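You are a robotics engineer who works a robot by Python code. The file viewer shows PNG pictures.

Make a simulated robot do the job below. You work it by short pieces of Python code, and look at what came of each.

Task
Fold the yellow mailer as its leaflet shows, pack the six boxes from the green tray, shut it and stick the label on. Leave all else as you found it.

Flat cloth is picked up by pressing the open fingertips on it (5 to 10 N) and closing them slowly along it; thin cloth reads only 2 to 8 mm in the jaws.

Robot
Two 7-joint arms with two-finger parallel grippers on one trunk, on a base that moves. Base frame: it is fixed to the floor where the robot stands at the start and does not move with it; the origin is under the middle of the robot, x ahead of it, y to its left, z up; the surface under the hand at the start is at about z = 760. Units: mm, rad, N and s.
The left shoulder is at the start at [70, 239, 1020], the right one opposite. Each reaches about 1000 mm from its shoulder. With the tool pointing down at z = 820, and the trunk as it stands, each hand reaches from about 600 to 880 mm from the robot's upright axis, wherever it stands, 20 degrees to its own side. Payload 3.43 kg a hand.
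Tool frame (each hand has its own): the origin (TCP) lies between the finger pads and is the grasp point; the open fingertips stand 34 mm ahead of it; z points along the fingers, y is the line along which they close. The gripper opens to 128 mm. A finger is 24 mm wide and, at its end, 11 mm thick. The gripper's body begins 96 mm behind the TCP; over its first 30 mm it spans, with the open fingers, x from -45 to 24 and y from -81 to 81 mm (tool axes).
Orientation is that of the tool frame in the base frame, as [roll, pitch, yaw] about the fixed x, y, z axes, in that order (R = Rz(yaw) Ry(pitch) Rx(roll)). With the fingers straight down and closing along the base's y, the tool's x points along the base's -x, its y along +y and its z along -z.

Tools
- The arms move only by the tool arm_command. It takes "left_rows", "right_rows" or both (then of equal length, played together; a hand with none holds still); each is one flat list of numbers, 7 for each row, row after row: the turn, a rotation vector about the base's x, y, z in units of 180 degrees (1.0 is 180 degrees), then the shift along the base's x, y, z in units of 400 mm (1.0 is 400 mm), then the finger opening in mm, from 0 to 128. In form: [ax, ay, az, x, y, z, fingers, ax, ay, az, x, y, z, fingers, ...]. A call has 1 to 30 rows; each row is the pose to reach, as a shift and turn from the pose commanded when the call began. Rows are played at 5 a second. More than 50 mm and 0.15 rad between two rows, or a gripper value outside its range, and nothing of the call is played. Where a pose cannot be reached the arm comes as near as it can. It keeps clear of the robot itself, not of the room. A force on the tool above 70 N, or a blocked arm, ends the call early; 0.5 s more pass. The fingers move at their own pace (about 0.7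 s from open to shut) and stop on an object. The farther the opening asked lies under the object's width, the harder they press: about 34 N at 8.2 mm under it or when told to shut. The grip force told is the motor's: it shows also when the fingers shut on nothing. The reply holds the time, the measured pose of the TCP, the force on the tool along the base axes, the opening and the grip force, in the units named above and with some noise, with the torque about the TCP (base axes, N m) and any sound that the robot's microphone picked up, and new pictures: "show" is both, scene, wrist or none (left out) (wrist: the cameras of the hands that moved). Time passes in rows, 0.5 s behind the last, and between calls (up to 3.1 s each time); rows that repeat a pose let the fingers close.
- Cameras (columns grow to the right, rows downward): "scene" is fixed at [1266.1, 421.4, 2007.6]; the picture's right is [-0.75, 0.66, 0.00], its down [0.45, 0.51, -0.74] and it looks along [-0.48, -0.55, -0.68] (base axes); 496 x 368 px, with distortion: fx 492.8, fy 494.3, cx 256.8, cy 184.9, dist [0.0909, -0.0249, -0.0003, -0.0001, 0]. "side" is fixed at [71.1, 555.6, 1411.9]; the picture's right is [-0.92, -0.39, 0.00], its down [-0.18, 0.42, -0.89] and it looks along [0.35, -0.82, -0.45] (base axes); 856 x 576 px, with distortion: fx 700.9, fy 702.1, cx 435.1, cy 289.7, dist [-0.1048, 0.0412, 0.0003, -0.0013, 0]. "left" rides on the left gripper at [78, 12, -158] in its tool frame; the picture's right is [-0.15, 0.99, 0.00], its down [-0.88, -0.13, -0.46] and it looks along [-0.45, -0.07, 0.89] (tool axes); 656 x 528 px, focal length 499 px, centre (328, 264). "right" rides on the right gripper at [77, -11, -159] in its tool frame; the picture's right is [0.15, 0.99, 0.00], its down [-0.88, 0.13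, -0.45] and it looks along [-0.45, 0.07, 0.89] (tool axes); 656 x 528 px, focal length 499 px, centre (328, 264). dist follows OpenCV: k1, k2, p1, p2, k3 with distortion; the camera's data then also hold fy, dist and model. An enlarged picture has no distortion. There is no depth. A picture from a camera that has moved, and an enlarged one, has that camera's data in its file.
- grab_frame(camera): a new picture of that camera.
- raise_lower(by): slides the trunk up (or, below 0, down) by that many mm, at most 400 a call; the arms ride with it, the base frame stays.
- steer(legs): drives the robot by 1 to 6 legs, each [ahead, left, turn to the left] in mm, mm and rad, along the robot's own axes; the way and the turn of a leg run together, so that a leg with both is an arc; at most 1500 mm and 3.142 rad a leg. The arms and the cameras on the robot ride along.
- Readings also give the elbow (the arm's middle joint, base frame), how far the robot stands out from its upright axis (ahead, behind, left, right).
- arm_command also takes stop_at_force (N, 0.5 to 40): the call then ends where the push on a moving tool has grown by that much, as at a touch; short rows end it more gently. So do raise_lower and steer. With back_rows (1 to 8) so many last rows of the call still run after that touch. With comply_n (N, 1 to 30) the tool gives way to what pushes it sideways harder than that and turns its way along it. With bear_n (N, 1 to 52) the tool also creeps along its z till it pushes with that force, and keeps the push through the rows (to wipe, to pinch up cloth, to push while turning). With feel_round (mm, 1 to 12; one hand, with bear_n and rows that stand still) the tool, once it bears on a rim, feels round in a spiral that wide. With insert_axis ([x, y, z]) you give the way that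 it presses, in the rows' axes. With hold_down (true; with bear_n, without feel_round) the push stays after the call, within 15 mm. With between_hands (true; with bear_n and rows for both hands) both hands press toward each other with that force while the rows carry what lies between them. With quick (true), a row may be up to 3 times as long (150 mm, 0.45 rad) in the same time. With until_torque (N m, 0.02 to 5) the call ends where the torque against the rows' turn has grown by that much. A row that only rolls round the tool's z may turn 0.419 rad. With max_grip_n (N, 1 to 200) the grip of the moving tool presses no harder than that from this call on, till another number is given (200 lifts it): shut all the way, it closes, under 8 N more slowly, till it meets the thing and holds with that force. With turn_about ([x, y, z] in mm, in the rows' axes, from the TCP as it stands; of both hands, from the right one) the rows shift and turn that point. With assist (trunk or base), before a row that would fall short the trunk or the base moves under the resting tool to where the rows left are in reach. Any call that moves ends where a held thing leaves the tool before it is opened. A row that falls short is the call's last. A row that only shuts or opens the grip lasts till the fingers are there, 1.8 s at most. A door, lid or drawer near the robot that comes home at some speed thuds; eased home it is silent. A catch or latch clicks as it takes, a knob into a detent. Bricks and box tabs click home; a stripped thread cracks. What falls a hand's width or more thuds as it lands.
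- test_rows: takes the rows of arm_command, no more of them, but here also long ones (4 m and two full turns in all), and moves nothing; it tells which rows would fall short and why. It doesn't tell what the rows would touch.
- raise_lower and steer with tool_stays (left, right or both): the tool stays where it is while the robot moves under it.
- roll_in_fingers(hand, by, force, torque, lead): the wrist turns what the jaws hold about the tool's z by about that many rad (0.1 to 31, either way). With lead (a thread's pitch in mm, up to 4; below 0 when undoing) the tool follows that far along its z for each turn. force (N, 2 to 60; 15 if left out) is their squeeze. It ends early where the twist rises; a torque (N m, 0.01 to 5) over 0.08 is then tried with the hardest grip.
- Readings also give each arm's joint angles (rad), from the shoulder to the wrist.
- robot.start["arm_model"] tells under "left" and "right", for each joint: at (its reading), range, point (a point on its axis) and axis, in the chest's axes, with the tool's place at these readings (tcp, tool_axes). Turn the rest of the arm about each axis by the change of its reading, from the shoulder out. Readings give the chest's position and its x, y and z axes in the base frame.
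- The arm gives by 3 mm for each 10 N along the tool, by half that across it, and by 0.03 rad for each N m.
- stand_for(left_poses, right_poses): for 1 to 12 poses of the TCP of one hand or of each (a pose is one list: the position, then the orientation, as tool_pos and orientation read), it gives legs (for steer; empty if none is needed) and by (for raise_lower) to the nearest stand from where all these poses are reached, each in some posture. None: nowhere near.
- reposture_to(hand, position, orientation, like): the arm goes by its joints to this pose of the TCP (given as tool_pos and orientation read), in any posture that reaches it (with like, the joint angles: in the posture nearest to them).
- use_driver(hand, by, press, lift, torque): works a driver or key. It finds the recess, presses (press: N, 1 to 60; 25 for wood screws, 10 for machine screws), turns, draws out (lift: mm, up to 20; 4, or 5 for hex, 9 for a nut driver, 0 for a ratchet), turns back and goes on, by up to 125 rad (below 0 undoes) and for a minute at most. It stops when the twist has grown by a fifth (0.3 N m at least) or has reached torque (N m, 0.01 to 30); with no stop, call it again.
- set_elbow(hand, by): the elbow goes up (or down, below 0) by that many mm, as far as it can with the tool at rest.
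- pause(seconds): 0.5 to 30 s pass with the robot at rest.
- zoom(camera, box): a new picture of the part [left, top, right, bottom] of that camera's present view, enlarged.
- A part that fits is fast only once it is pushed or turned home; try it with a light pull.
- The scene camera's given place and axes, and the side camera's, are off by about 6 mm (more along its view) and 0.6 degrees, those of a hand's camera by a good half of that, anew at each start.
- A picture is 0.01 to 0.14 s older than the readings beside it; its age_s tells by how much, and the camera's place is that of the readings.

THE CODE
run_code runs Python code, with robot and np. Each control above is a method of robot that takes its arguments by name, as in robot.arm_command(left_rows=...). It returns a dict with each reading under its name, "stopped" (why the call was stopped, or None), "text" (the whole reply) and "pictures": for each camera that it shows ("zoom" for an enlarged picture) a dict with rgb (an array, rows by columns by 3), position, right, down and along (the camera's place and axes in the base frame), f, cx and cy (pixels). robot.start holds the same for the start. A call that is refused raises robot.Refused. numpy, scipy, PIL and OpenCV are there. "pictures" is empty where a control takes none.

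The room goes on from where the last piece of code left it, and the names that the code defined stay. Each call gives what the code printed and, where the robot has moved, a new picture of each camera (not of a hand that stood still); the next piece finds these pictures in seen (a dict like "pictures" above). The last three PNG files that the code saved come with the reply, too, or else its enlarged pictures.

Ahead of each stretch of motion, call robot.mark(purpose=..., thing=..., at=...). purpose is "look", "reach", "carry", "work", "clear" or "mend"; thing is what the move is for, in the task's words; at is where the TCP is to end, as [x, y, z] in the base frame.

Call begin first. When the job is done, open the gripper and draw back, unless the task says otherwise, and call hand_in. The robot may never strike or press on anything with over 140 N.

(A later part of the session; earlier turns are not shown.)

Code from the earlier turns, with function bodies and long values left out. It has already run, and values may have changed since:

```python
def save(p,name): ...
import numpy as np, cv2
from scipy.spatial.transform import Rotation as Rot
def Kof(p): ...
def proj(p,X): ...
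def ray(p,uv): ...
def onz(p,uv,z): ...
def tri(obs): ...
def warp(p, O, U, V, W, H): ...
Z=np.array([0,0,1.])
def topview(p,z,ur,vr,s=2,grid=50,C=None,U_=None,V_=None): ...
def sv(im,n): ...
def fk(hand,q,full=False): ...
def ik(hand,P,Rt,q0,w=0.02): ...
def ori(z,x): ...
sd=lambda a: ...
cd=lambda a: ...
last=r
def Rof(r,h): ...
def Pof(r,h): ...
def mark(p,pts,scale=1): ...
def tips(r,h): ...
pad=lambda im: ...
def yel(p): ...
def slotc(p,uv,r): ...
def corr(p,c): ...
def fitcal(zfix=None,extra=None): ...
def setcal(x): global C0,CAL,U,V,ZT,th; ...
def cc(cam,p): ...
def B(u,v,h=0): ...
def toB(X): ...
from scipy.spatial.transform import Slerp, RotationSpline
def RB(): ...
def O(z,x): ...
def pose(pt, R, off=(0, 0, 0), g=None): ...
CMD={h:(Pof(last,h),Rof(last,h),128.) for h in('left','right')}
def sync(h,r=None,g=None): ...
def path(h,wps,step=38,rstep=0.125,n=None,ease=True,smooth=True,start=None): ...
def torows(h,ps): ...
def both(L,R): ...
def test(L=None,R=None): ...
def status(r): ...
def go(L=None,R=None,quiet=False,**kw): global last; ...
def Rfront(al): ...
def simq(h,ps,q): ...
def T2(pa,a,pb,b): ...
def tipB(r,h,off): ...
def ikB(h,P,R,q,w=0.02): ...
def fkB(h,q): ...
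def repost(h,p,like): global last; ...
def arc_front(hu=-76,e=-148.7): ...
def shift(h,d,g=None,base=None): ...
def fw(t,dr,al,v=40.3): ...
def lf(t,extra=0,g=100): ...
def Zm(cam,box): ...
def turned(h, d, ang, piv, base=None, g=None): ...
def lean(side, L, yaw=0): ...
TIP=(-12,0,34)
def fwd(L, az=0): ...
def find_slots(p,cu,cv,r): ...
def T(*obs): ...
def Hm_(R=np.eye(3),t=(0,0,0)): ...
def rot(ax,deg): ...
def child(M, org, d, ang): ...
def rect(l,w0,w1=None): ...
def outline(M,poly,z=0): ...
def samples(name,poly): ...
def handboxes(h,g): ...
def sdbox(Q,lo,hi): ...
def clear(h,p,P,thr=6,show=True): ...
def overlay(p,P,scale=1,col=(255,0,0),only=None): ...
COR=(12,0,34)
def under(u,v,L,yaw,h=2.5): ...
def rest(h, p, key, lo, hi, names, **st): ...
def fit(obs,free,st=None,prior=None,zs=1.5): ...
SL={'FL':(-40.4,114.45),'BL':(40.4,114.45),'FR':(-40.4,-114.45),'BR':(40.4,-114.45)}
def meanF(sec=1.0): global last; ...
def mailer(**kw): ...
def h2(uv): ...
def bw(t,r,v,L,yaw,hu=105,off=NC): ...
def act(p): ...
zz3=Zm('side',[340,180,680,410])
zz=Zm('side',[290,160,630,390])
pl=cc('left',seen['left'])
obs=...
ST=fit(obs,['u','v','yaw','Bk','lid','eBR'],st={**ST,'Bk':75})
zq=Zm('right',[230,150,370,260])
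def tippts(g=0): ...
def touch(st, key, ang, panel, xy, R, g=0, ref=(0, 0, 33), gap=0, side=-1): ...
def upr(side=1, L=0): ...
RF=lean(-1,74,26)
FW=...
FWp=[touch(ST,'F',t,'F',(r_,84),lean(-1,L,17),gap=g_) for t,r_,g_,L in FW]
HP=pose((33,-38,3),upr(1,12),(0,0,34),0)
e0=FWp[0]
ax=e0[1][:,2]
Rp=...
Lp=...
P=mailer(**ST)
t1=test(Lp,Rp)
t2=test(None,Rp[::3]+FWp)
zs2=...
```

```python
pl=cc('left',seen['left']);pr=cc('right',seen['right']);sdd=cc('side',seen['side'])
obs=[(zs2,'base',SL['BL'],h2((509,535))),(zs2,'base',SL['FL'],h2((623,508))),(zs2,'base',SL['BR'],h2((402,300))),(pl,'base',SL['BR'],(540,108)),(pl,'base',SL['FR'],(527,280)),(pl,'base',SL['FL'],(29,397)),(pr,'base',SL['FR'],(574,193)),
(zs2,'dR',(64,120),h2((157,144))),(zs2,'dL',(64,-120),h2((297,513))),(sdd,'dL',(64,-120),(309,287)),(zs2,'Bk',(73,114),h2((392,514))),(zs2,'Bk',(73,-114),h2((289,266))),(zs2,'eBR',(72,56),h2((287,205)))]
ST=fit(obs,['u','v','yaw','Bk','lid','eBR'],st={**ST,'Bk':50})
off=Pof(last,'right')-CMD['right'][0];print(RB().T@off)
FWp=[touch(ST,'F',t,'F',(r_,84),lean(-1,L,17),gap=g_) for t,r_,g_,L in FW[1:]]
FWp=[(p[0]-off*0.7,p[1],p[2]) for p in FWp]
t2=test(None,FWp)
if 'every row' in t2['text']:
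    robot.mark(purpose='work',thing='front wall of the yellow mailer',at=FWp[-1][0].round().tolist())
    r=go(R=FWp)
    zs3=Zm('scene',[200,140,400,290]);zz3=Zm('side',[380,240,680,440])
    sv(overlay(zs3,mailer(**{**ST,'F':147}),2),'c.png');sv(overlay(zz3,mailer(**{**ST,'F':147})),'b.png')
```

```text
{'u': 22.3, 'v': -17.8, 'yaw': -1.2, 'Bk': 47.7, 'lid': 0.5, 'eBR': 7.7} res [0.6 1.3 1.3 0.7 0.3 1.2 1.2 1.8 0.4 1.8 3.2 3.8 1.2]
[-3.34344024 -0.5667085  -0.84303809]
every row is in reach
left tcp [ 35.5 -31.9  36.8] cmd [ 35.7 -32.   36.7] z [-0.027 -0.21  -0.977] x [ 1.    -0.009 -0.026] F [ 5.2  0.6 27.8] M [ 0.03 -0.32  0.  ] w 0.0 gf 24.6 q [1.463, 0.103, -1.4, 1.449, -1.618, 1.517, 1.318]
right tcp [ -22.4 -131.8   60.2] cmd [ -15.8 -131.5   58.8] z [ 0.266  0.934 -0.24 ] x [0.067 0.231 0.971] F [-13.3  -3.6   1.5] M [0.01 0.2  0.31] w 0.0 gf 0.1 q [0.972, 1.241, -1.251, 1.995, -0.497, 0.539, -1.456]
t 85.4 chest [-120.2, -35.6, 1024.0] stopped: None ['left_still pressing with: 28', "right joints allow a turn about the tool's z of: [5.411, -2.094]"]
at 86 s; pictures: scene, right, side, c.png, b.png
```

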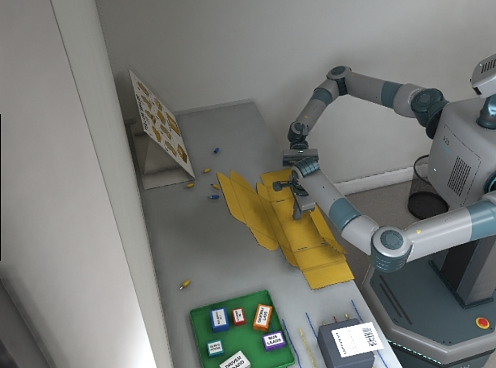

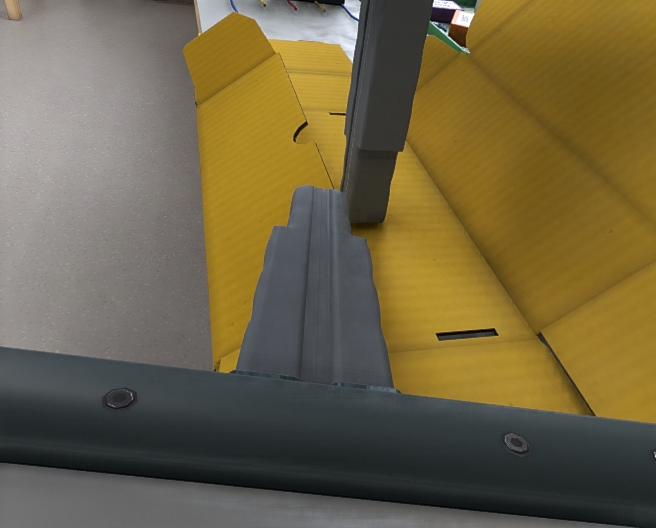

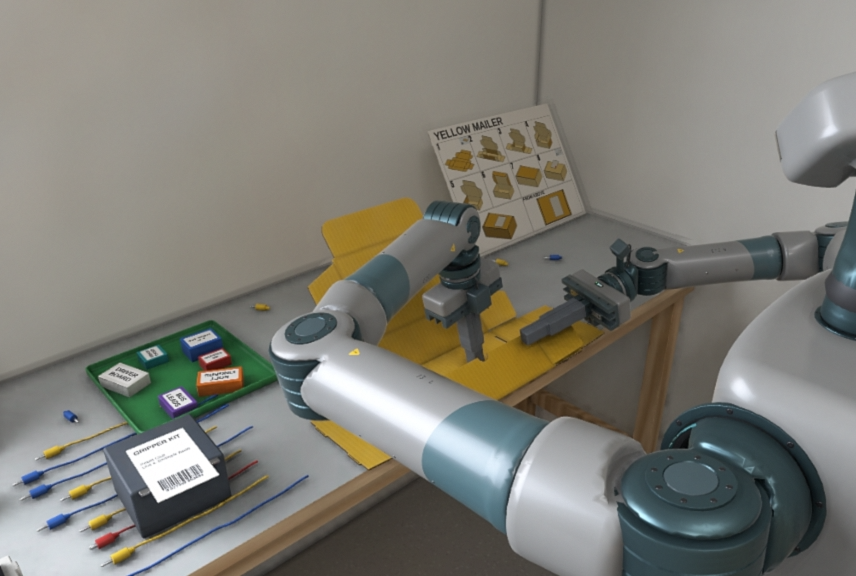

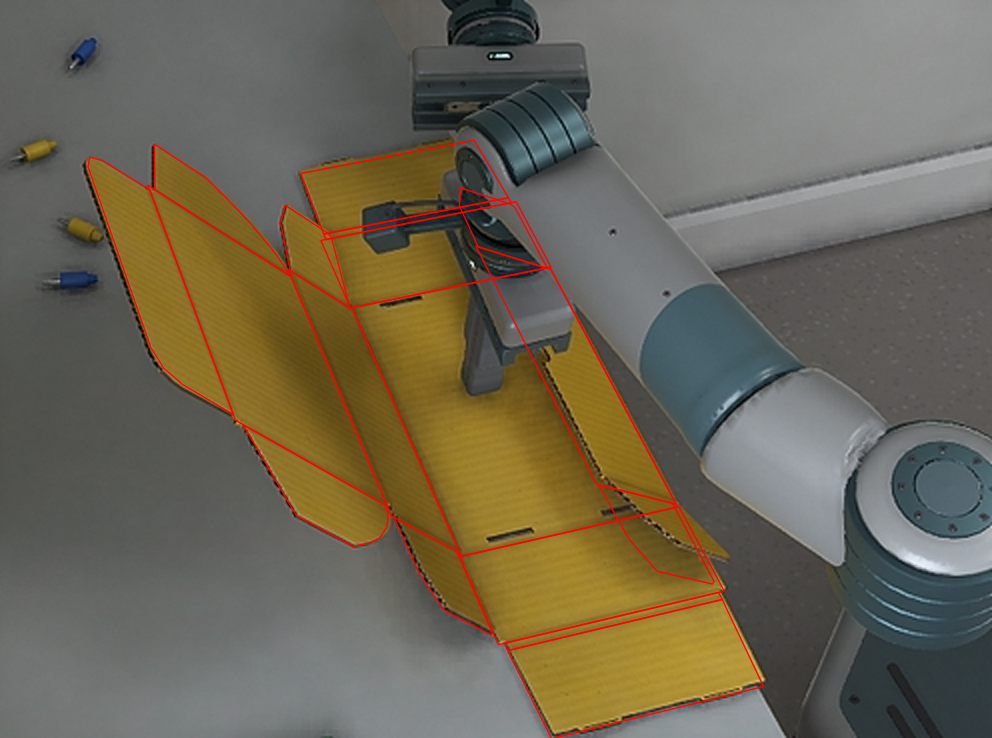

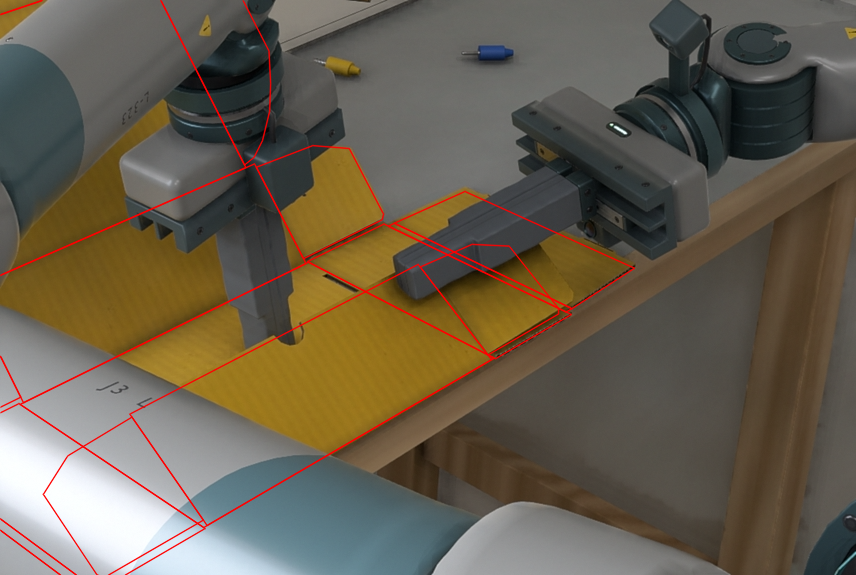

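```python
BK=[(140,62,76),(128,62,76),(114,62,76),(100,62,77),(86,60,78),(72,58,79),(58,58,80),(46,60,81)]
Rp=[touch(ST,'F',t,'F',(r_,90),lean(-1,L,17)) for t,r_,L in BK]
robot.mark(purpose='clear',thing='front wall of the yellow mailer',at=Rp[-1][0].round().tolist())
r=go(R=Rp)
zs3=Zm('scene',[200,140,400,290]);zz3=Zm('side',[380,240,680,440])
sv(overlay(zs3,mailer(**{**ST,'F':70}),2),'c.png');sv(overlay(zz3,mailer(**{**ST,'F':70})),'b.png')
```

```text
left tcp [ 35.6 -31.9  36.8] cmd [ 35.7 -32.   36.7] z [-0.031 -0.211 -0.977] x [ 1.    -0.009 -0.03 ] F [ 2.8  1.4 30. ] M [ 0.04 -0.26  0.06] w 0.0 gf 24.4 q [1.464, 0.101, -1.398, 1.447, -1.616, 1.518, 1.318]
right tcp [-121.8 -136.8   37.7] cmd [-119.4 -136.3   38.1] z [ 0.291  0.944 -0.155] x [0.041 0.15  0.988] F [-0.1 -0.1  0.7] M [-0.01 -0.04  0.02] w 0.0 gf 0.1 q [0.579, 1.4, -1.084, 2.21, -0.15, 0.44, -1.951]
t 88.3 chest [-119.3, -34.7, 1023.3] stopped: None ['left_still pressing with: 28', "right joints allow a turn about the tool's z of: [5.585, -2.094]"]
at 88 s; pictures: scene, right, side, c.png, b.png
```

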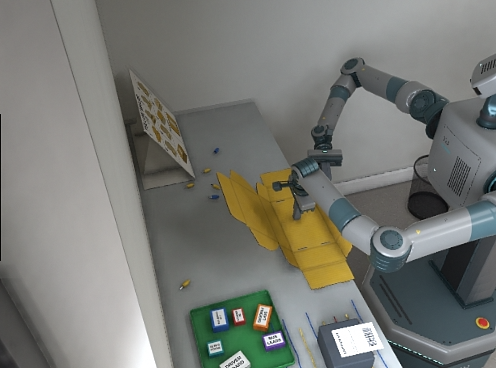

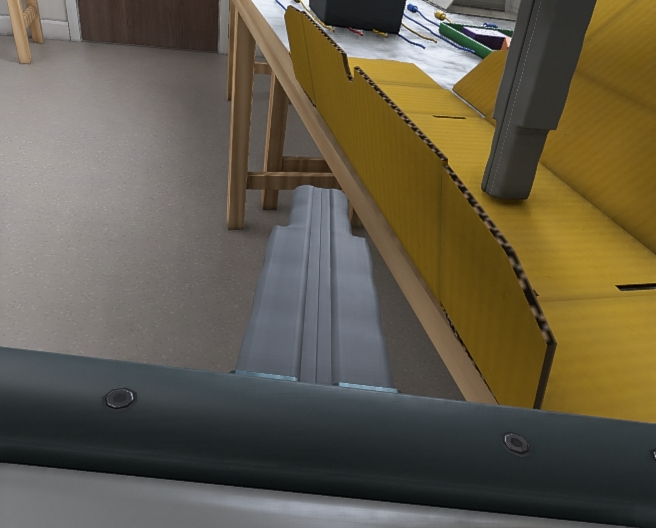

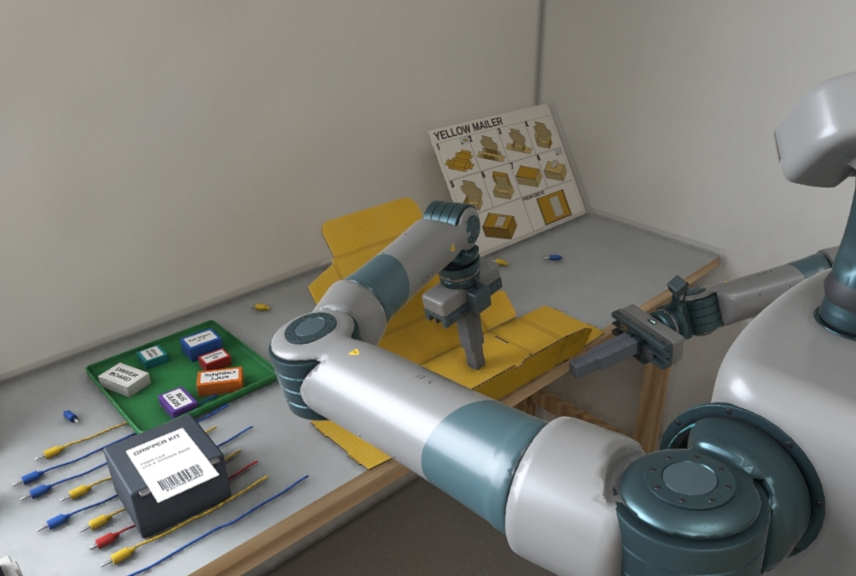

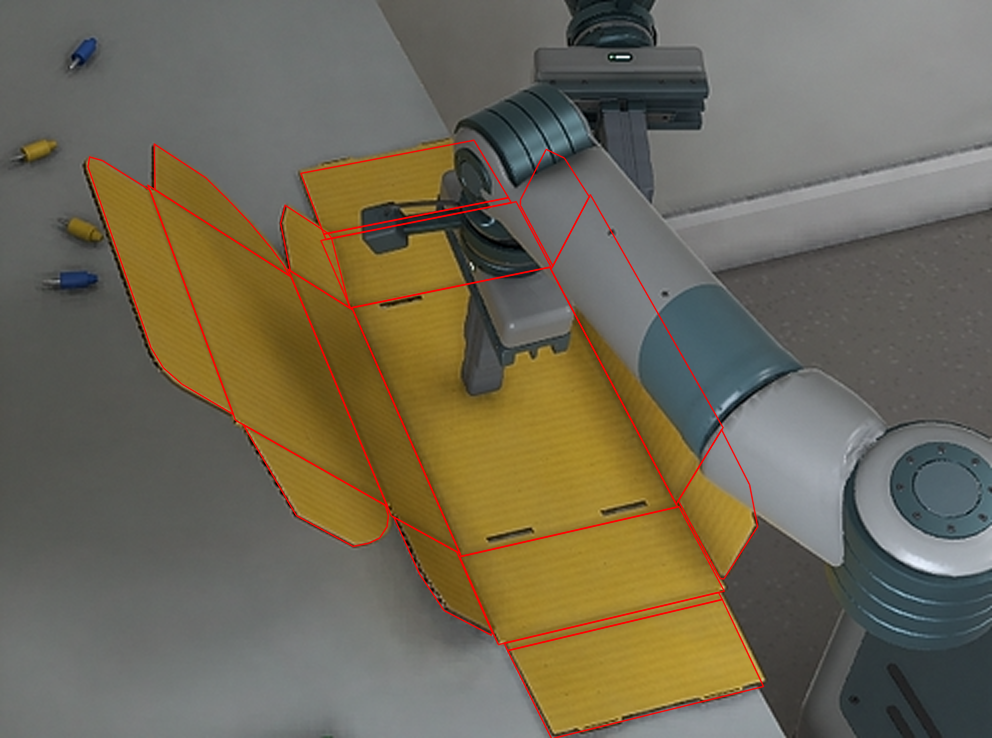

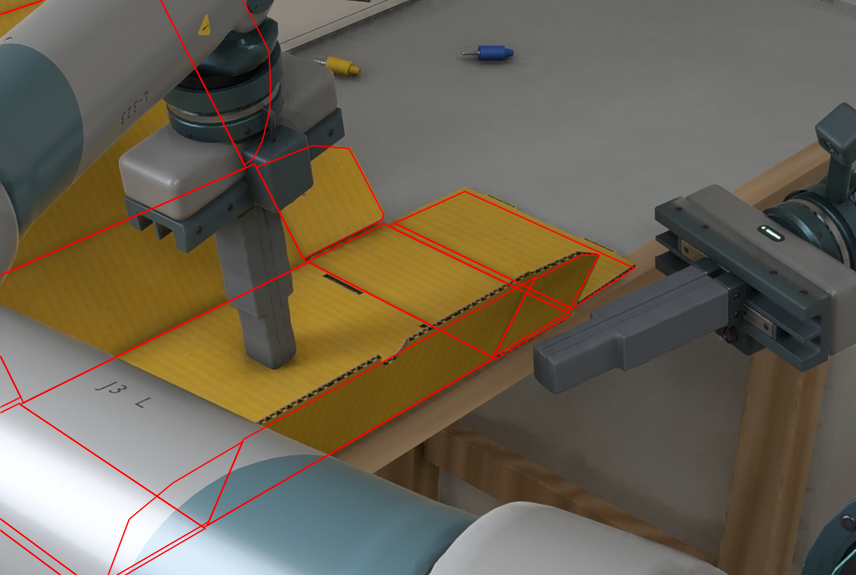

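```python
pr=cc('right',seen['right'])
obs=[(pr,'F',(72.5,118),(443,158)),(pr,'eFR',(72,-56),(551,345)),(zz3,'eFR',(72,-56),(599,254)),(zs3,'eFL',(72,56),h2((756,521))),(zs3,'eFL',(72,6.5),h2((725,576))),(pr,'F',(72.5,10),(358,68)),(zz3,'F',(72.5,10),(420,327)),(zz3,'F',(72.5,-10),(381,358))]
ST=fit(obs,['F','eFR','eFL'],st={**ST,'F':74})
a0=zs3['rgb'].astype(int)
r=robot.pause(seconds=4);last=r
zs4=Zm('scene',[200,140,400,290]);a1=zs4['rgb'].astype(int)
sv(cv2.resize(np.clip(128+(a1-a0)*2,0,255).astype(np.uint8),None,fx=2,fy=2),'a.png')
pr=cc('right',robot.grab_frame(camera='right')['pictures']['right']);sv(overlay(pr,mailer(**ST)),'b.png')
```

```text
{'F': 71.5, 'eFR': -2.6, 'eFL': -2.0} res [ 2.3  0.7  0.5  3.3  1.6  1.3 10.9  1.6]
at 92 s; pictures: scene, side, a.png, b.png
```

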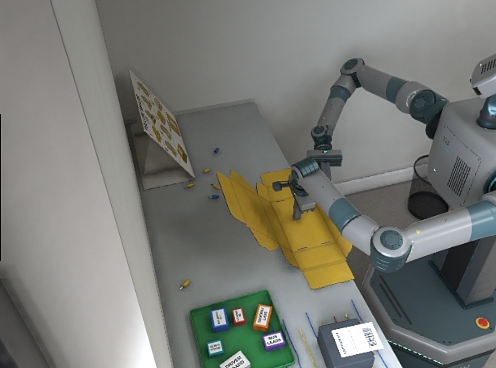

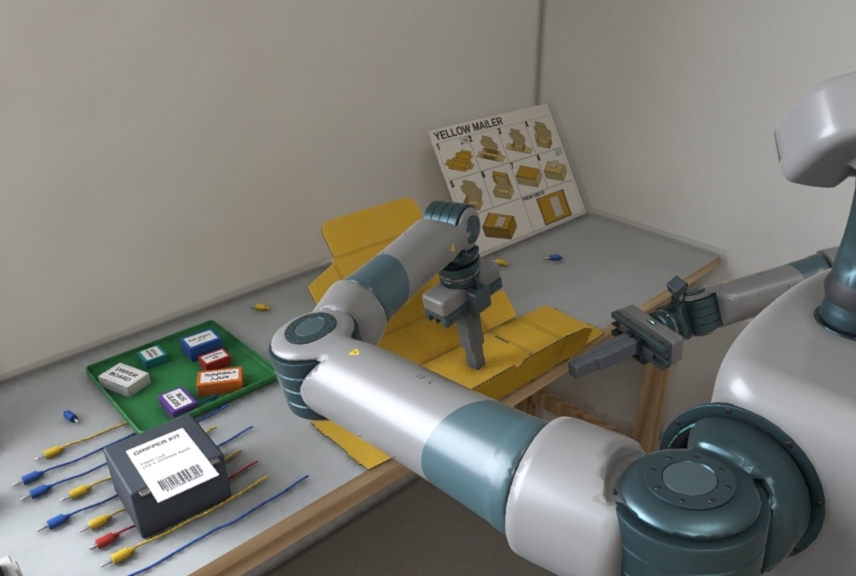

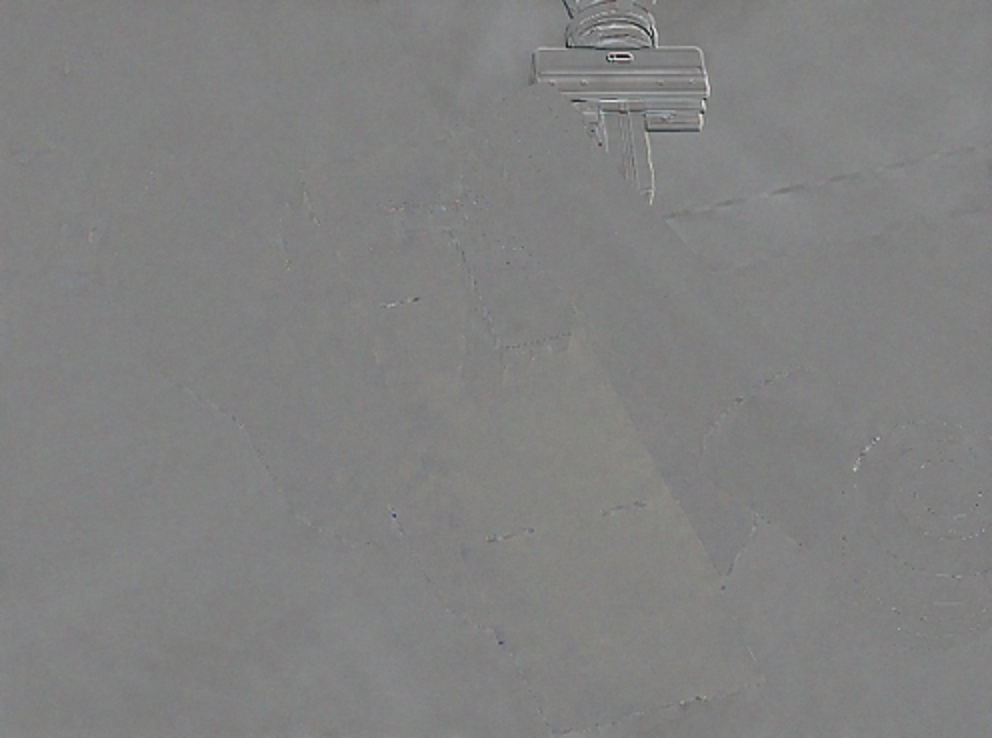

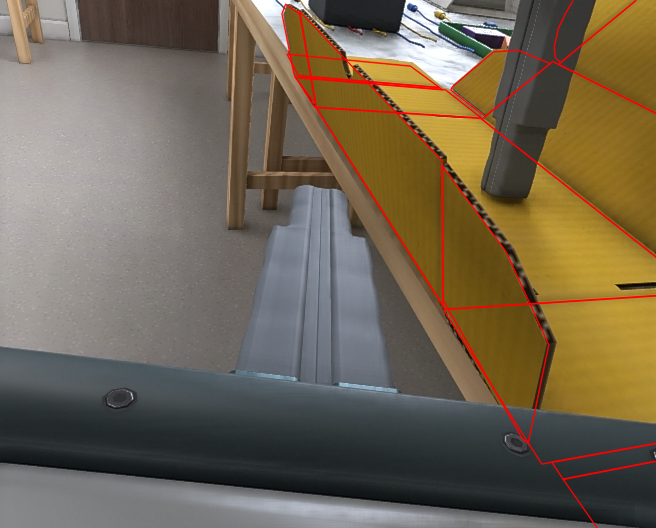

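```python
def chk(h,ps,P,thr=4,skip=()):
    o=[]
    for i,p in enumerate(ps):
        c=[x for x in clear(h,p,P,thr=thr) if x[0] not in skip]
        if c:o.append((i,c))
    return o
def earpath(h,key,wall,seq,xy,orient,st=None):
    st=st or ST;out=[]
    for e,w,gap,oa in seq:
        s={**st,wall:w};p=touch(s,key,e,key,xy,orient(*oa),gap=gap);out.append(p)
        c=[x for x in clear(h,p,mailer(**{**s,key:e}),thr=3) if not(x[0]==key and x[1][0]=='f' and x[2]>-2.5)]
        if c: print(key,e,toB(p[0]).round(),c)
    return out
oR=lambda L,y:lean(-1,L,y)
FE=earpath('right','eFR','F',[(-3,72,8,(78,17)),(6,75,0,(76,17)),(22,78,0,(73,16)),(40,80,0,(70,15)),(58,80,0,(67,13)),(76,80,0,(64,11)),(94,80,0,(62,9)),(110,80,0,(60,7)),(123,80,0,(60,6)),(129,80,0,(60,6)),(118,78,0,(60,5)),(95,76,0,(61,3)),(70,74,6,(62,0))],(56,-42),oR)
BE=earpath('right','eBR','Bk',[(8,48,9,(74,-16)),(16,51,0,(73,-16)),(32,54,0,(71,-15)),(49,56,0,(69,-14)),(66,57,0,(66,-13)),(83,57,0,(63,-12)),(99,57,0,(60,-11)),(113,57,0,(58,-10)),(124,57,0,(57,-9)),(129,57,0,(57,-9)),(118,55,0,(57,-9)),(95,52,0,(56,-8)),(70,50,6,(55,-6))],(56,40),oR,st={**ST,'eFR':72})
A1=path('right',[pose((-108,-150,50),lean(-1,80,17),COR,0),FE[0]],step=30)
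P=mailer(**ST);print(chk('right',A1,P))
A2=path('right',[pose((20,-222,66),lean(-1,66,-5),COR,0),pose((110,-232,50),lean(-1,72,-13),COR,0),pose((140,-212,36),lean(-1,74,-16),COR,0),BE[0]],start=FE[-1],step=34)
print(chk('right',A2,mailer(**{**ST,'eFR':72})))
print(len(A1),len(FE),len(A2),len(BE),toB(BE[0][0]).round())
t=test(None,A1+FE[1:]);t=test(None,[A1[-1]]+FE[3::4]+A2+BE[1:])
```

```text
[]
[]
5 13 9 13 [ 144. -228.   28.]
every row is in reach
right hand would fall short: row 11, 12, 13 (row 11: joint 6 at its end (1 is at the shoulder); short by 13.0 mm and 0.017 rad; another posture of the arm reaches the last pose; with assist the robot looks for a place from which the rows are in reach)
at 92 s; pictures: scene, side
```

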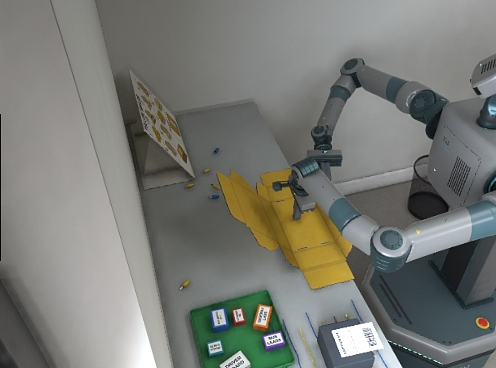

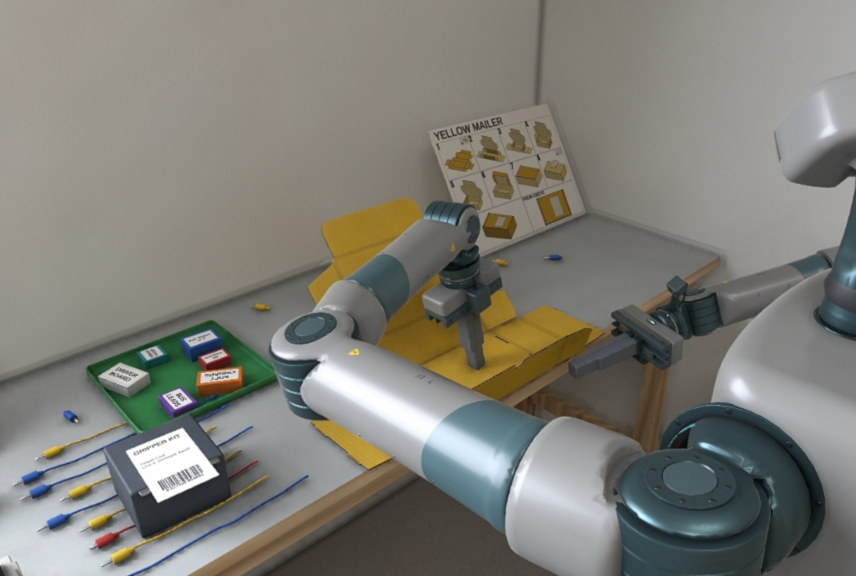

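```python
off=Pof(last,'right')-CMD['right'][0]
def comp(ps,o): return [(p[0]-o,p[1],p[2]) for p in ps]
Rp=comp(A1+FE[1:],off*0.8)
robot.mark(purpose='work',thing='right front ear of the yellow mailer',at=FE[9][0].round().tolist())
r=go(R=Rp)
zs3=Zm('scene',[200,140,400,290]);zz3=Zm('side',[400,250,640,410])
sv(overlay(zs3,mailer(**{**ST,'eFR':70}),2),'c.png');sv(overlay(zz3,mailer(**{**ST,'eFR':70})),'b.png')
```

```text
left tcp [ 35.6 -31.9  36.9] cmd [ 35.7 -32.   36.7] z [-0.035 -0.211 -0.977] x [ 0.999 -0.011 -0.034] F [ 1.4  1.  28.3] M [-0.   -0.22  0.  ] w 0.0 gf 24.3 q [1.468, 0.101, -1.396, 1.449, -1.611, 1.52, 1.318]
right tcp [ -24.2 -199.8   70.8] cmd [ -22.4 -198.1   70.6] z [ 0.006  0.885 -0.465] x [0.    0.465 0.885] F [-0.5 -0.  -0.7] M [ 0.02 -0.02  0.  ] w 0.0 gf 0.2 q [1.042, 1.218, -1.101, 1.782, -0.731, 1.105, -1.299]
t 96.3 chest [-117.1, -35.9, 1021.7] stopped: None ['left_still pressing with: 28', "right joints allow a turn about the tool's z of: [4.887, -1.92]"]
at 96 s; pictures: scene, right, side, c.png, b.png
```

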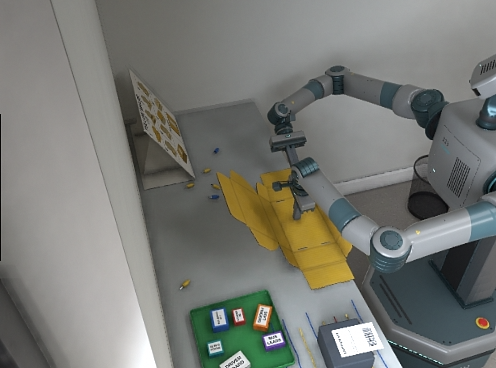

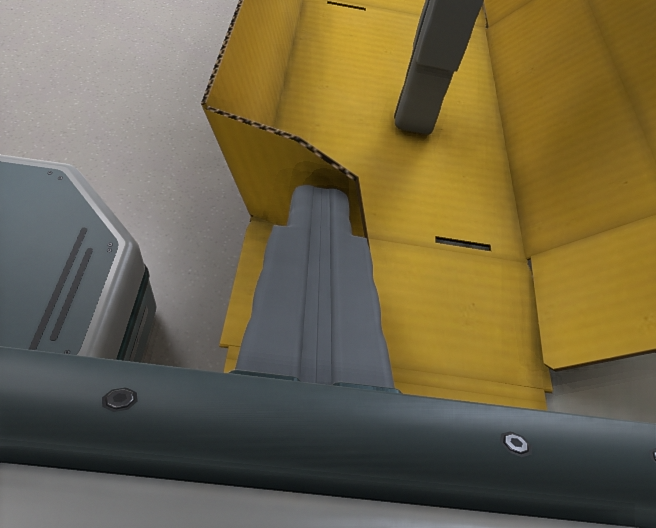

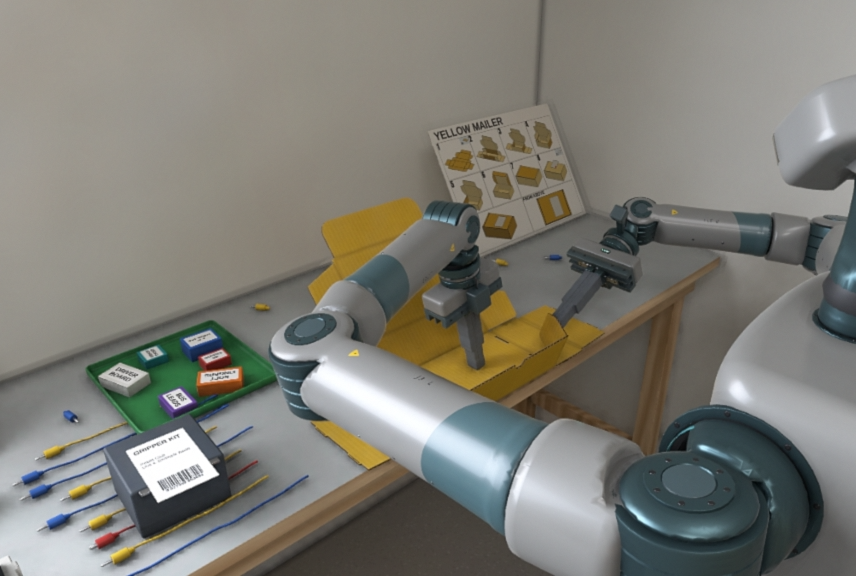

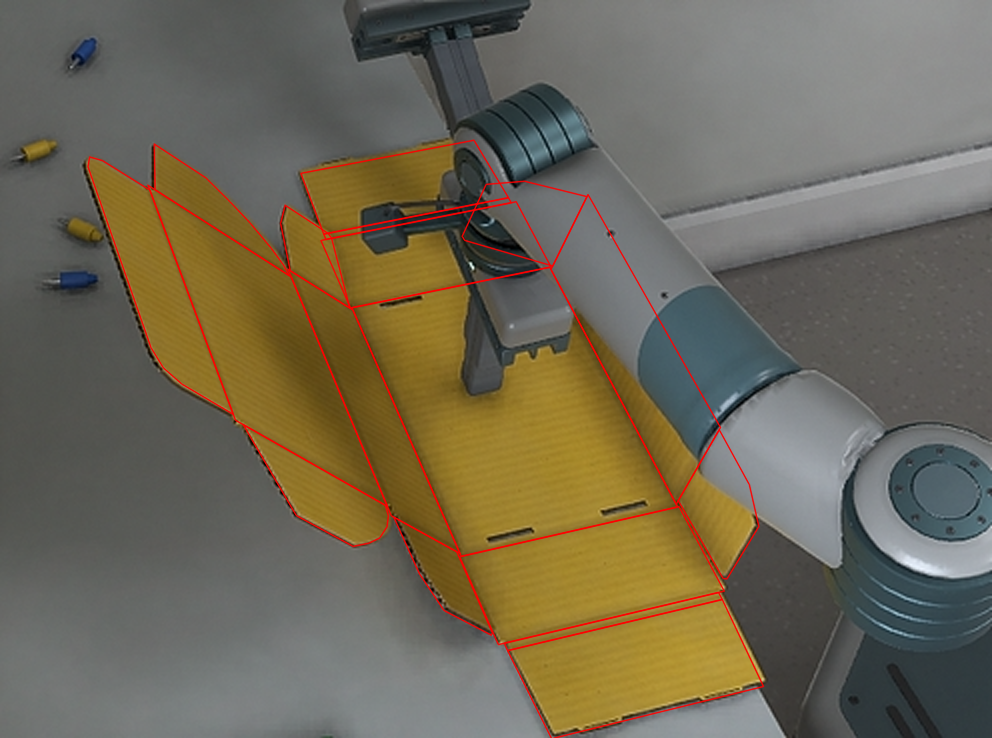

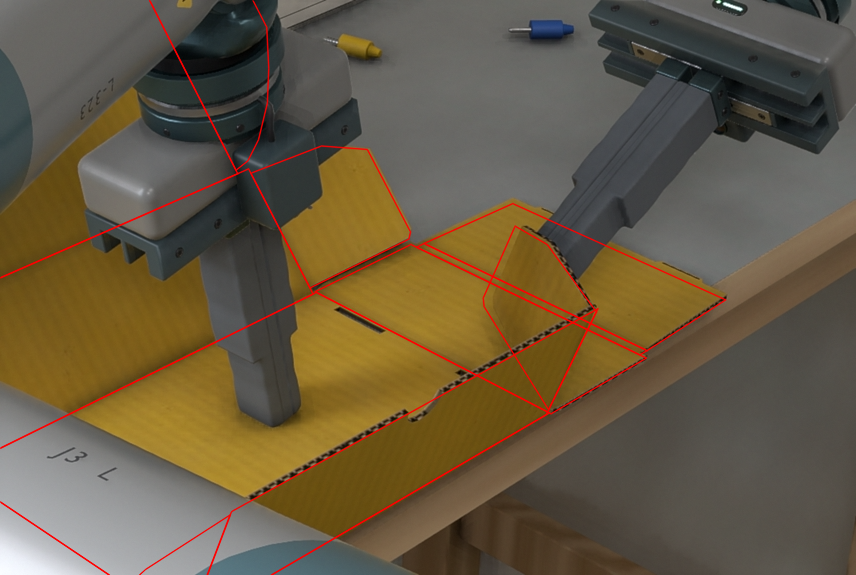

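```python
BE0=touch({**ST,'eFR':64},'eBR',8,'eBR',(56,38),lean(-1,68,-4),gap=12)
print(toB(BE0[0]),clear('right',BE0,mailer(**{**ST,'eFR':64}),thr=6))
A2=path('right',[pose((10,-225,66),lean(-1,63,0),COR,0),pose((100,-236,52),lean(-1,66,-2),COR,0),pose((133,-218,38),lean(-1,68,-4),COR,0),BE0],step=34)
print(chk('right',A2,mailer(**{**ST,'eFR':64})))
t=test(None,A2)
if 'every row' in t['text']:
    robot.mark(purpose='reach',thing='right back ear of the yellow mailer',at=BE0[0].round().tolist())
    r=go(R=A2)
    zs3=Zm('scene',[200,140,400,290]);zz3=Zm('side',[400,250,640,410])
    sv(overlay(zz3,mailer(**{**ST,'eFR':64})),'b.png')
```

```text
[ 139.05195478 -228.3576948    26.80413728] [('table', 'f+', 2.9), ('table', 'f-', 2.9)]
[(8, [('table', 'f+', 2.9), ('table', 'f-', 2.9)])]
every row is in reach
left tcp [ 35.6 -31.9  36.9] cmd [ 35.7 -32.   36.7] z [-0.035 -0.211 -0.977] x [ 0.999 -0.011 -0.034] F [ 1.7  0.4 28.2] M [ 0.01 -0.23  0.01] w 0.0 gf 24.3 q [1.466, 0.103, -1.396, 1.45, -1.613, 1.52, 1.319]
right tcp [ 139.5 -231.2   27.1] cmd [ 139.1 -228.4   26.8] z [-0.065  0.926 -0.373] x [-0.03   0.371  0.928] F [0.5 0.2 0.7] M [-0.01 -0.    0.05] w 0.0 gf 0.1 q [1.178, 0.761, -1.131, 0.852, -0.698, 1.569, -1.648]
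t 98.7 chest [-117.1, -36.5, 1020.8] stopped: None ['left_still pressing with: 28', "right joints allow a turn about the tool's z of: [5.061, -1.396]"]
at 99 s; pictures: scene, right, side, b.png
```

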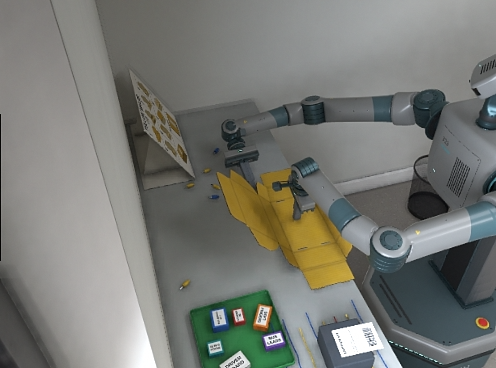

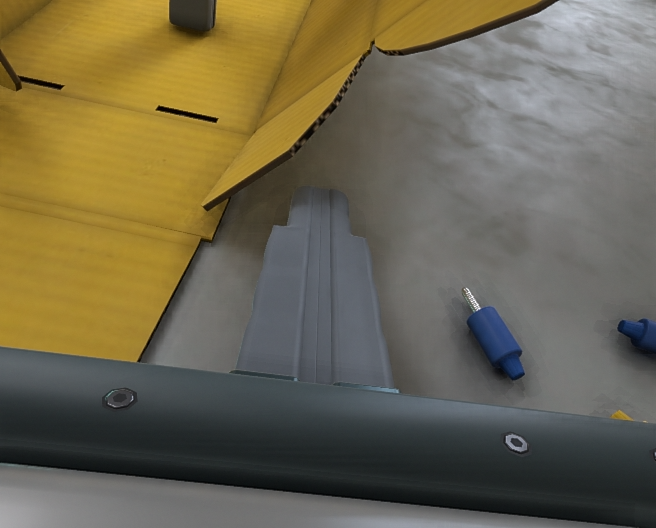

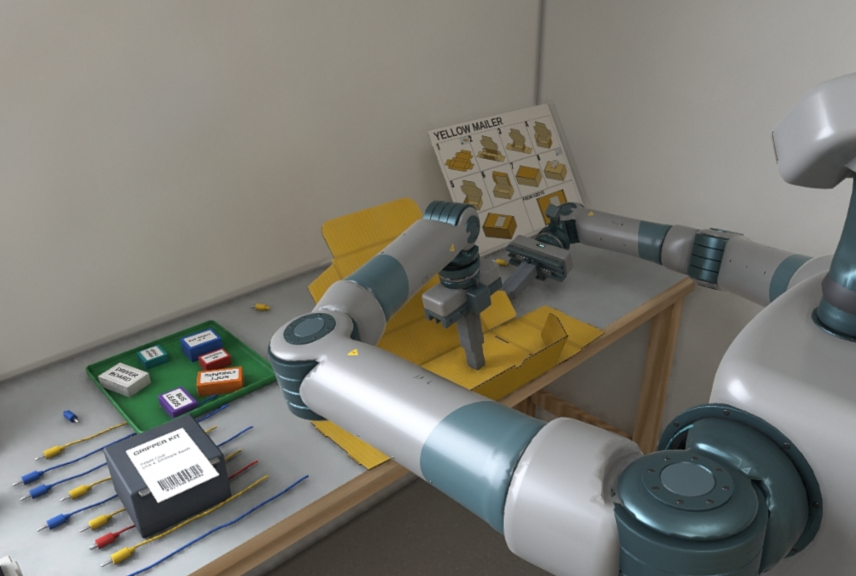

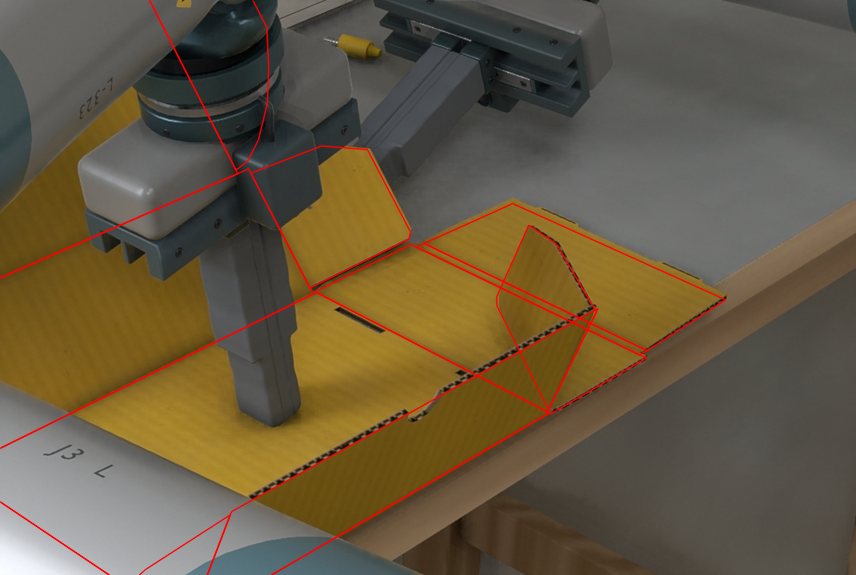

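```python
def wallframe(st,wall,ang,side):
    # side=+1 left end, -1 right end. returns root point at the hinge, l (inward), r (up the wall), n (inner normal)
    M=mailer(**{**st,wall:ang})[wall][0];r_=M[:3,0];n=M[:3,2];y=M[:3,1]
    l=y*(-side*np.sign(y[1]));return M[:3,3]-l*118,l,r_,n
def earpose(st,wall,ang,side,ln,g,tilt=20,rad=42):
    # ln=(l,n): place of the inner finger's pad edge (middle of its end) in the wall's frame
    o,l,r_,n=wallframe(st,wall,ang,side)
    R=O(l*cd(tilt)-r_*sd(tilt),r_*cd(tilt)+l*sd(tilt))
    return pose(o+l*ln[0]+r_*rad+n*(ln[1]-g/2),R,(0,0,34),g)
def earrest(h,p,st,wall,ang,key):
    for e in np.arange(179,-20,-1.):
        P=mailer(**{**st,wall:ang,key:e})
        if [x for x in clear(h,p,{key:P[key]},thr=0) if x[0]==key]: return e+1
ST['eFR']=64
SEQ=[(50,(-56,-3),0),(54,(-55,9),0),(58,(-51,21),0),(61,(-44,32),4),(63,(-34,40),16),(64,(-23,45),32),(64,(-12,47),48),(64,(-1,47),55),(64,(11,46),53),(64,(22,42),47),(64,(32,35),39),(64,(39,27),30),(64,(44,18),20.5),(64,(47,10),12),(64,(48,4.5),6)]
BEp=[earpose(ST,'Bk',a,-1,ln,g) for a,ln,g in SEQ]
lh=(Pof(last,'left'),Rof(last,'left'),0)
for (a,ln,g),p in zip(SEQ,BEp):
    e=earrest('right',p,ST,'Bk',a,'eBR') if g<10 and ln[0]<0 else None
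    # scan upward from the folded side for the pinch rows
    if e is None:
        for e in np.arange(30,180,1.):
            P=mailer(**{**ST,'Bk':a,'eBR':e})
            if e>np.degrees(np.arctan2(ln[1],-ln[0]))-8 and not [x for x in clear('right',p,{'eBR':P['eBR']},thr=0) if x[0]=='eBR']: break
    P=mailer(**{**ST,'Bk':a,'eBR':e})
    print(a,ln,g,'ear',e,toB(p[0]).round(),[x for x in clear('right',p,P,thr=4) if x[0]!='eBR'],[x for x in clear('left',lh,P,thr=10) if x[0] not in('base','table')])
test(None,BEp)
```

```text
50 (-56, -3) 0 ear 11.0 [ 131. -226.   40.] [('table', 'rail', -19.3), ('table', 'body', -1.8)] []
54 (-55, 9) 0 ear 24.0 [ 119. -225.   50.] [('table', 'rail', -5.7)] []
58 (-51, 21) 0 ear 35.0 [ 105. -221.   58.] [] []
61 (-44, 32) 4 ear 49.0 [  95. -213.   63.] [] []
63 (-34, 40) 16 ear 61.0 [  91. -203.   63.] [] []
64 (-23, 45) 32 ear 73.0 [  93. -192.   62.] [] []
64 (-12, 47) 48 ear 83.0 [  99. -181.   59.] [] []
64 (-1, 47) 55 ear 95.0 [ 102. -170.   58.] [] []
64 (11, 46) 53 ear 110.0 [ 102. -158.   58.] [] []
64 (22, 42) 47 ear 123.0 [ 103. -147.   57.] [('Bk', 'f+', 3.5)] []
64 (32, 35) 39 ear 136.0 [ 106. -138.   56.] [('Bk', 'f+', 2.5), ('Bk', 'F+', 3.8)] []
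64 (39, 27) 30 ear 148.0 [ 109. -131.   55.] [('Bk', 'f+', 1.5), ('Bk', 'F+', 1.5)] []
64 (44, 18) 20.5 ear 161.0 [ 113. -126.   53.] [('Bk', 'f+', 1.0), ('Bk', 'F+', 1.0), ('lid', 'F+', 3.9)] []
64 (47, 10) 12 ear 171.0 [ 117. -123.   51.] [('Bk', 'f+', 0.5), ('Bk', 'F+', 0.5), ('lid', 'F+', 2.8), ('dR', 'F+', 3.1)] []
64 (48, 4.5) 6 ear 179.0 [ 119. -122.   50.] [('Bk', 'f+', -0.0), ('Bk', 'f-', 3.0), ('Bk', 'F+', -0.0), ('Bk', 'F-', 3.0), ('lid', 'F+', 2.3), ('dR', 'F+', 2.6)] []
every row is in reach
at 99 s; pictures: scene, side
```

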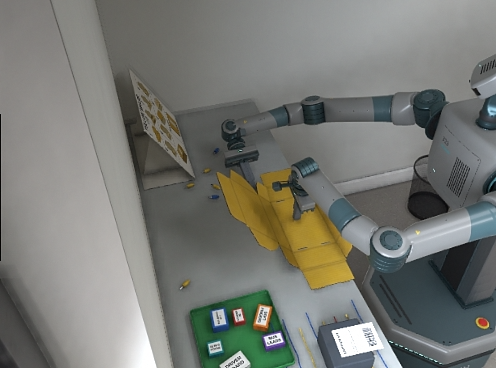

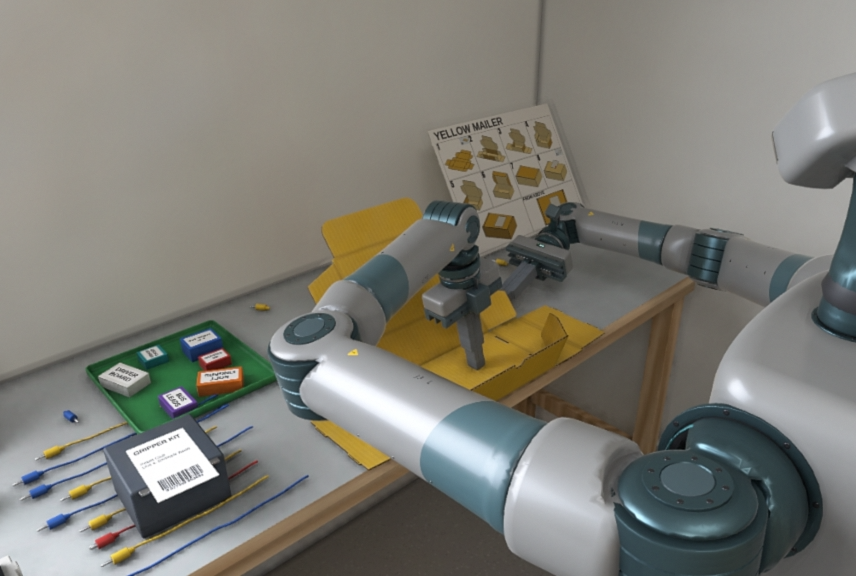

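```python
def earpose(st,wall,ang,side,ln,g,tilt=20,rad=42,oang=None):
    o,l,r_,n=wallframe(st,wall,ang,side);_,_,r2,n2=wallframe(st,wall,oang or ang,side)
    R=O(l*cd(tilt)-r2*sd(tilt),r2*cd(tilt)+l*sd(tilt))
    return pose(o+l*ln[0]+r_*rad+n*ln[1]-n2*g/2,R,(0,0,34),g)
S1_=[(50,(-55,-3),0,83),(53,(-55,8),0,77),(56,(-51,20),0,72),(59,(-44,31),8,68),(61,(-35,39),28,65),(62,(-25,44),50,64),(62,(-16,46),68,64)]
S2_=[(62,(-4,47),68,64),(62,(9,46),66,64),(63,(21,42),57,64),(64,(31,35),45,64),(64,(39,27),34,64),(64,(44,18),22,64),(64,(47,10),12,64),(64,(48,4.5),5,64)]
E1=[earpose(ST,'Bk',a,-1,ln,g,oang=o) for a,ln,g,o in S1_];E2=[earpose(ST,'Bk',a,-1,ln,g,oang=o) for a,ln,g,o in S2_]
for (a,ln,g,o),p in zip(S1_+S2_,E1+E2): print(a,ln,[x for x in clear('right',p,mailer(**{**ST,'Bk':a}),thr=12) if x[0] in('table','oR','iR','sR','eFR','base')])
off=Pof(last,'right')-CMD['right'][0]
t=test(None,E1+E2)
if 'every row' in t['text']:
    robot.mark(purpose='work',thing='right back ear of the yellow mailer',at=E2[-1][0].round().tolist())
    r=go(R=comp(E1,off*0.6))
    zz3=Zm('side',[400,230,640,390]);S_={**ST,'Bk':62,'eBR':80}
    sv(overlay(zz3,mailer(**S_)),'b.png');sv(overlay(cc('right',robot.grab_frame(camera='right')['pictures']['right']),mailer(**S_)),'a.png')
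```

```text
50 (-55, -3) []
53 (-55, 8) []
56 (-51, 20) []
59 (-44, 31) []
61 (-35, 39) []
62 (-25, 44) []
62 (-16, 46) [('table', 'rail', 11.1)]
62 (-4, 47) [('table', 'rail', 11.6)]
62 (9, 46) [('table', 'rail', 11.6)]
63 (21, 42) [('table', 'rail', 11.3)]
64 (31, 35) [('table', 'rail', 10.6)]
64 (39, 27) [('table', 'rail', 9.5)]
64 (44, 18) [('table', 'rail', 8.2)]
64 (47, 10) [('table', 'rail', 6.8)]
64 (48, 4.5) [('table', 'rail', 5.9)]
every row is in reach
Traceback (most recent call last):
  File "code65", line 14, in <module>
    r=go(R=comp(E1,off*0.6))
  File "code12", line 51, in go
    r=robot.arm_command(**both(L,R),**kw);last=r
Refused: row 1 steps farther than a row can; nothing moved
at 99 s; pictures: scene, side
```

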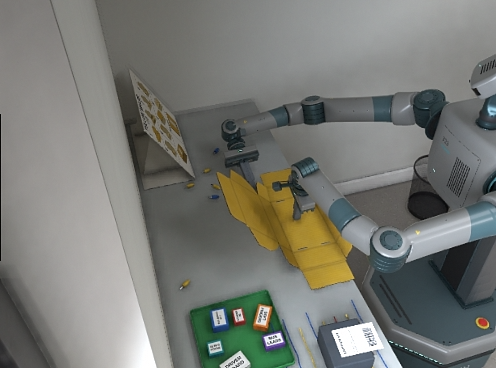

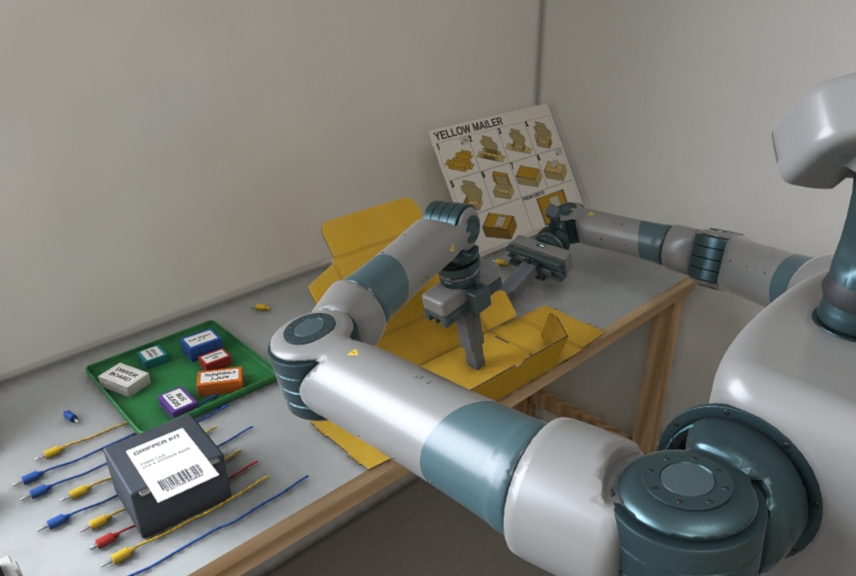

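```python
PLUGS=np.array([(208,-237,7),(200,-216,7),(216,-256,7),(278,-222,7),(258,-272,7),(353,-307,7),(273,-375,7),(210,-482,7)],float)
def plugd(h,p):
    Q=(PLUGS-toB(p[0]))@(RB().T@p[1]);return round(float(min(sdbox(Q,lo,hi).min() for lo,hi in handboxes(h,p[2]).values())-8),1)
def dense(h,ps,start=None,dmax=46,rmax=0.14):
    out=[];a=start or CMD[h]
    for b in ps:
        n=int(np.ceil(max(np.linalg.norm(b[0]-a[0])/dmax,Rot.from_matrix(b[1]@a[1].T).magnitude()/rmax,1e-6)))
        sl=Slerp([0,1],Rot.from_matrix([a[1],b[1]]))
        for i in range(1,n+1): t=i/n;out.append((a[0]+(b[0]-a[0])*t,sl(t).as_matrix(),a[2]+(b[2]-a[2])*t))
        a=b
    return out
S1_=[(50,(-55,-3),0,83),(54,(-55,8),0,79),(58,(-51,20),0,75),(62,(-44,31),8,72),(65,(-35,39),30,70),(66,(-25,44),54,70),(66,(-16,46),74,70)]
S2_=[(66,(-4,47),74,70),(66,(9,46),72,70),(67,(21,42),62,70),(68,(31,35),49,70),(69,(38,27),36,70),(70,(42,18),23,70),(70,(44,10),12,70),(70,(45,4.5),5,70)]
E1=[earpose(ST,'Bk',a,-1,ln,g,oang=o,tilt=24,rad=44) for a,ln,g,o in S1_];E2=[earpose(ST,'Bk',a,-1,ln,g,oang=o,tilt=24,rad=44) for a,ln,g,o in S2_]
for (a,ln,g,o),p in zip(S1_+S2_,E1+E2):
    P=mailer(**{**ST,'Bk':a});print(a,ln,plugd('right',p),[x for x in clear('right',p,P,thr=12) if x[0] in('table','oR','iR','sR','eFR','base') or x[1] in('rail','cam','body')],[x for x in clear('left',lh,P,thr=10) if x[0] not in('base','table')])
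t=test(None,E1+E2)
```

```text
50 (-55, -3) 58.7 [] []
54 (-55, 8) 72.2 [] []
58 (-51, 20) 77.4 [] []
62 (-44, 31) 76.1 [] []
65 (-35, 39) 67.9 [] []
66 (-25, 44) 56.9 [] []
66 (-16, 46) 43.6 [] []
66 (-4, 47) 39.1 [] []
66 (9, 46) 33.7 [] []
67 (21, 42) 31.6 [] []
68 (31, 35) 27.9 [] []
69 (38, 27) 25.9 [] []
70 (42, 18) 24.2 [] []
70 (44, 10) 21.3 [] []
70 (45, 4.5) 19.4 [] []
every row is in reach
at 99 s; pictures: scene, side
```

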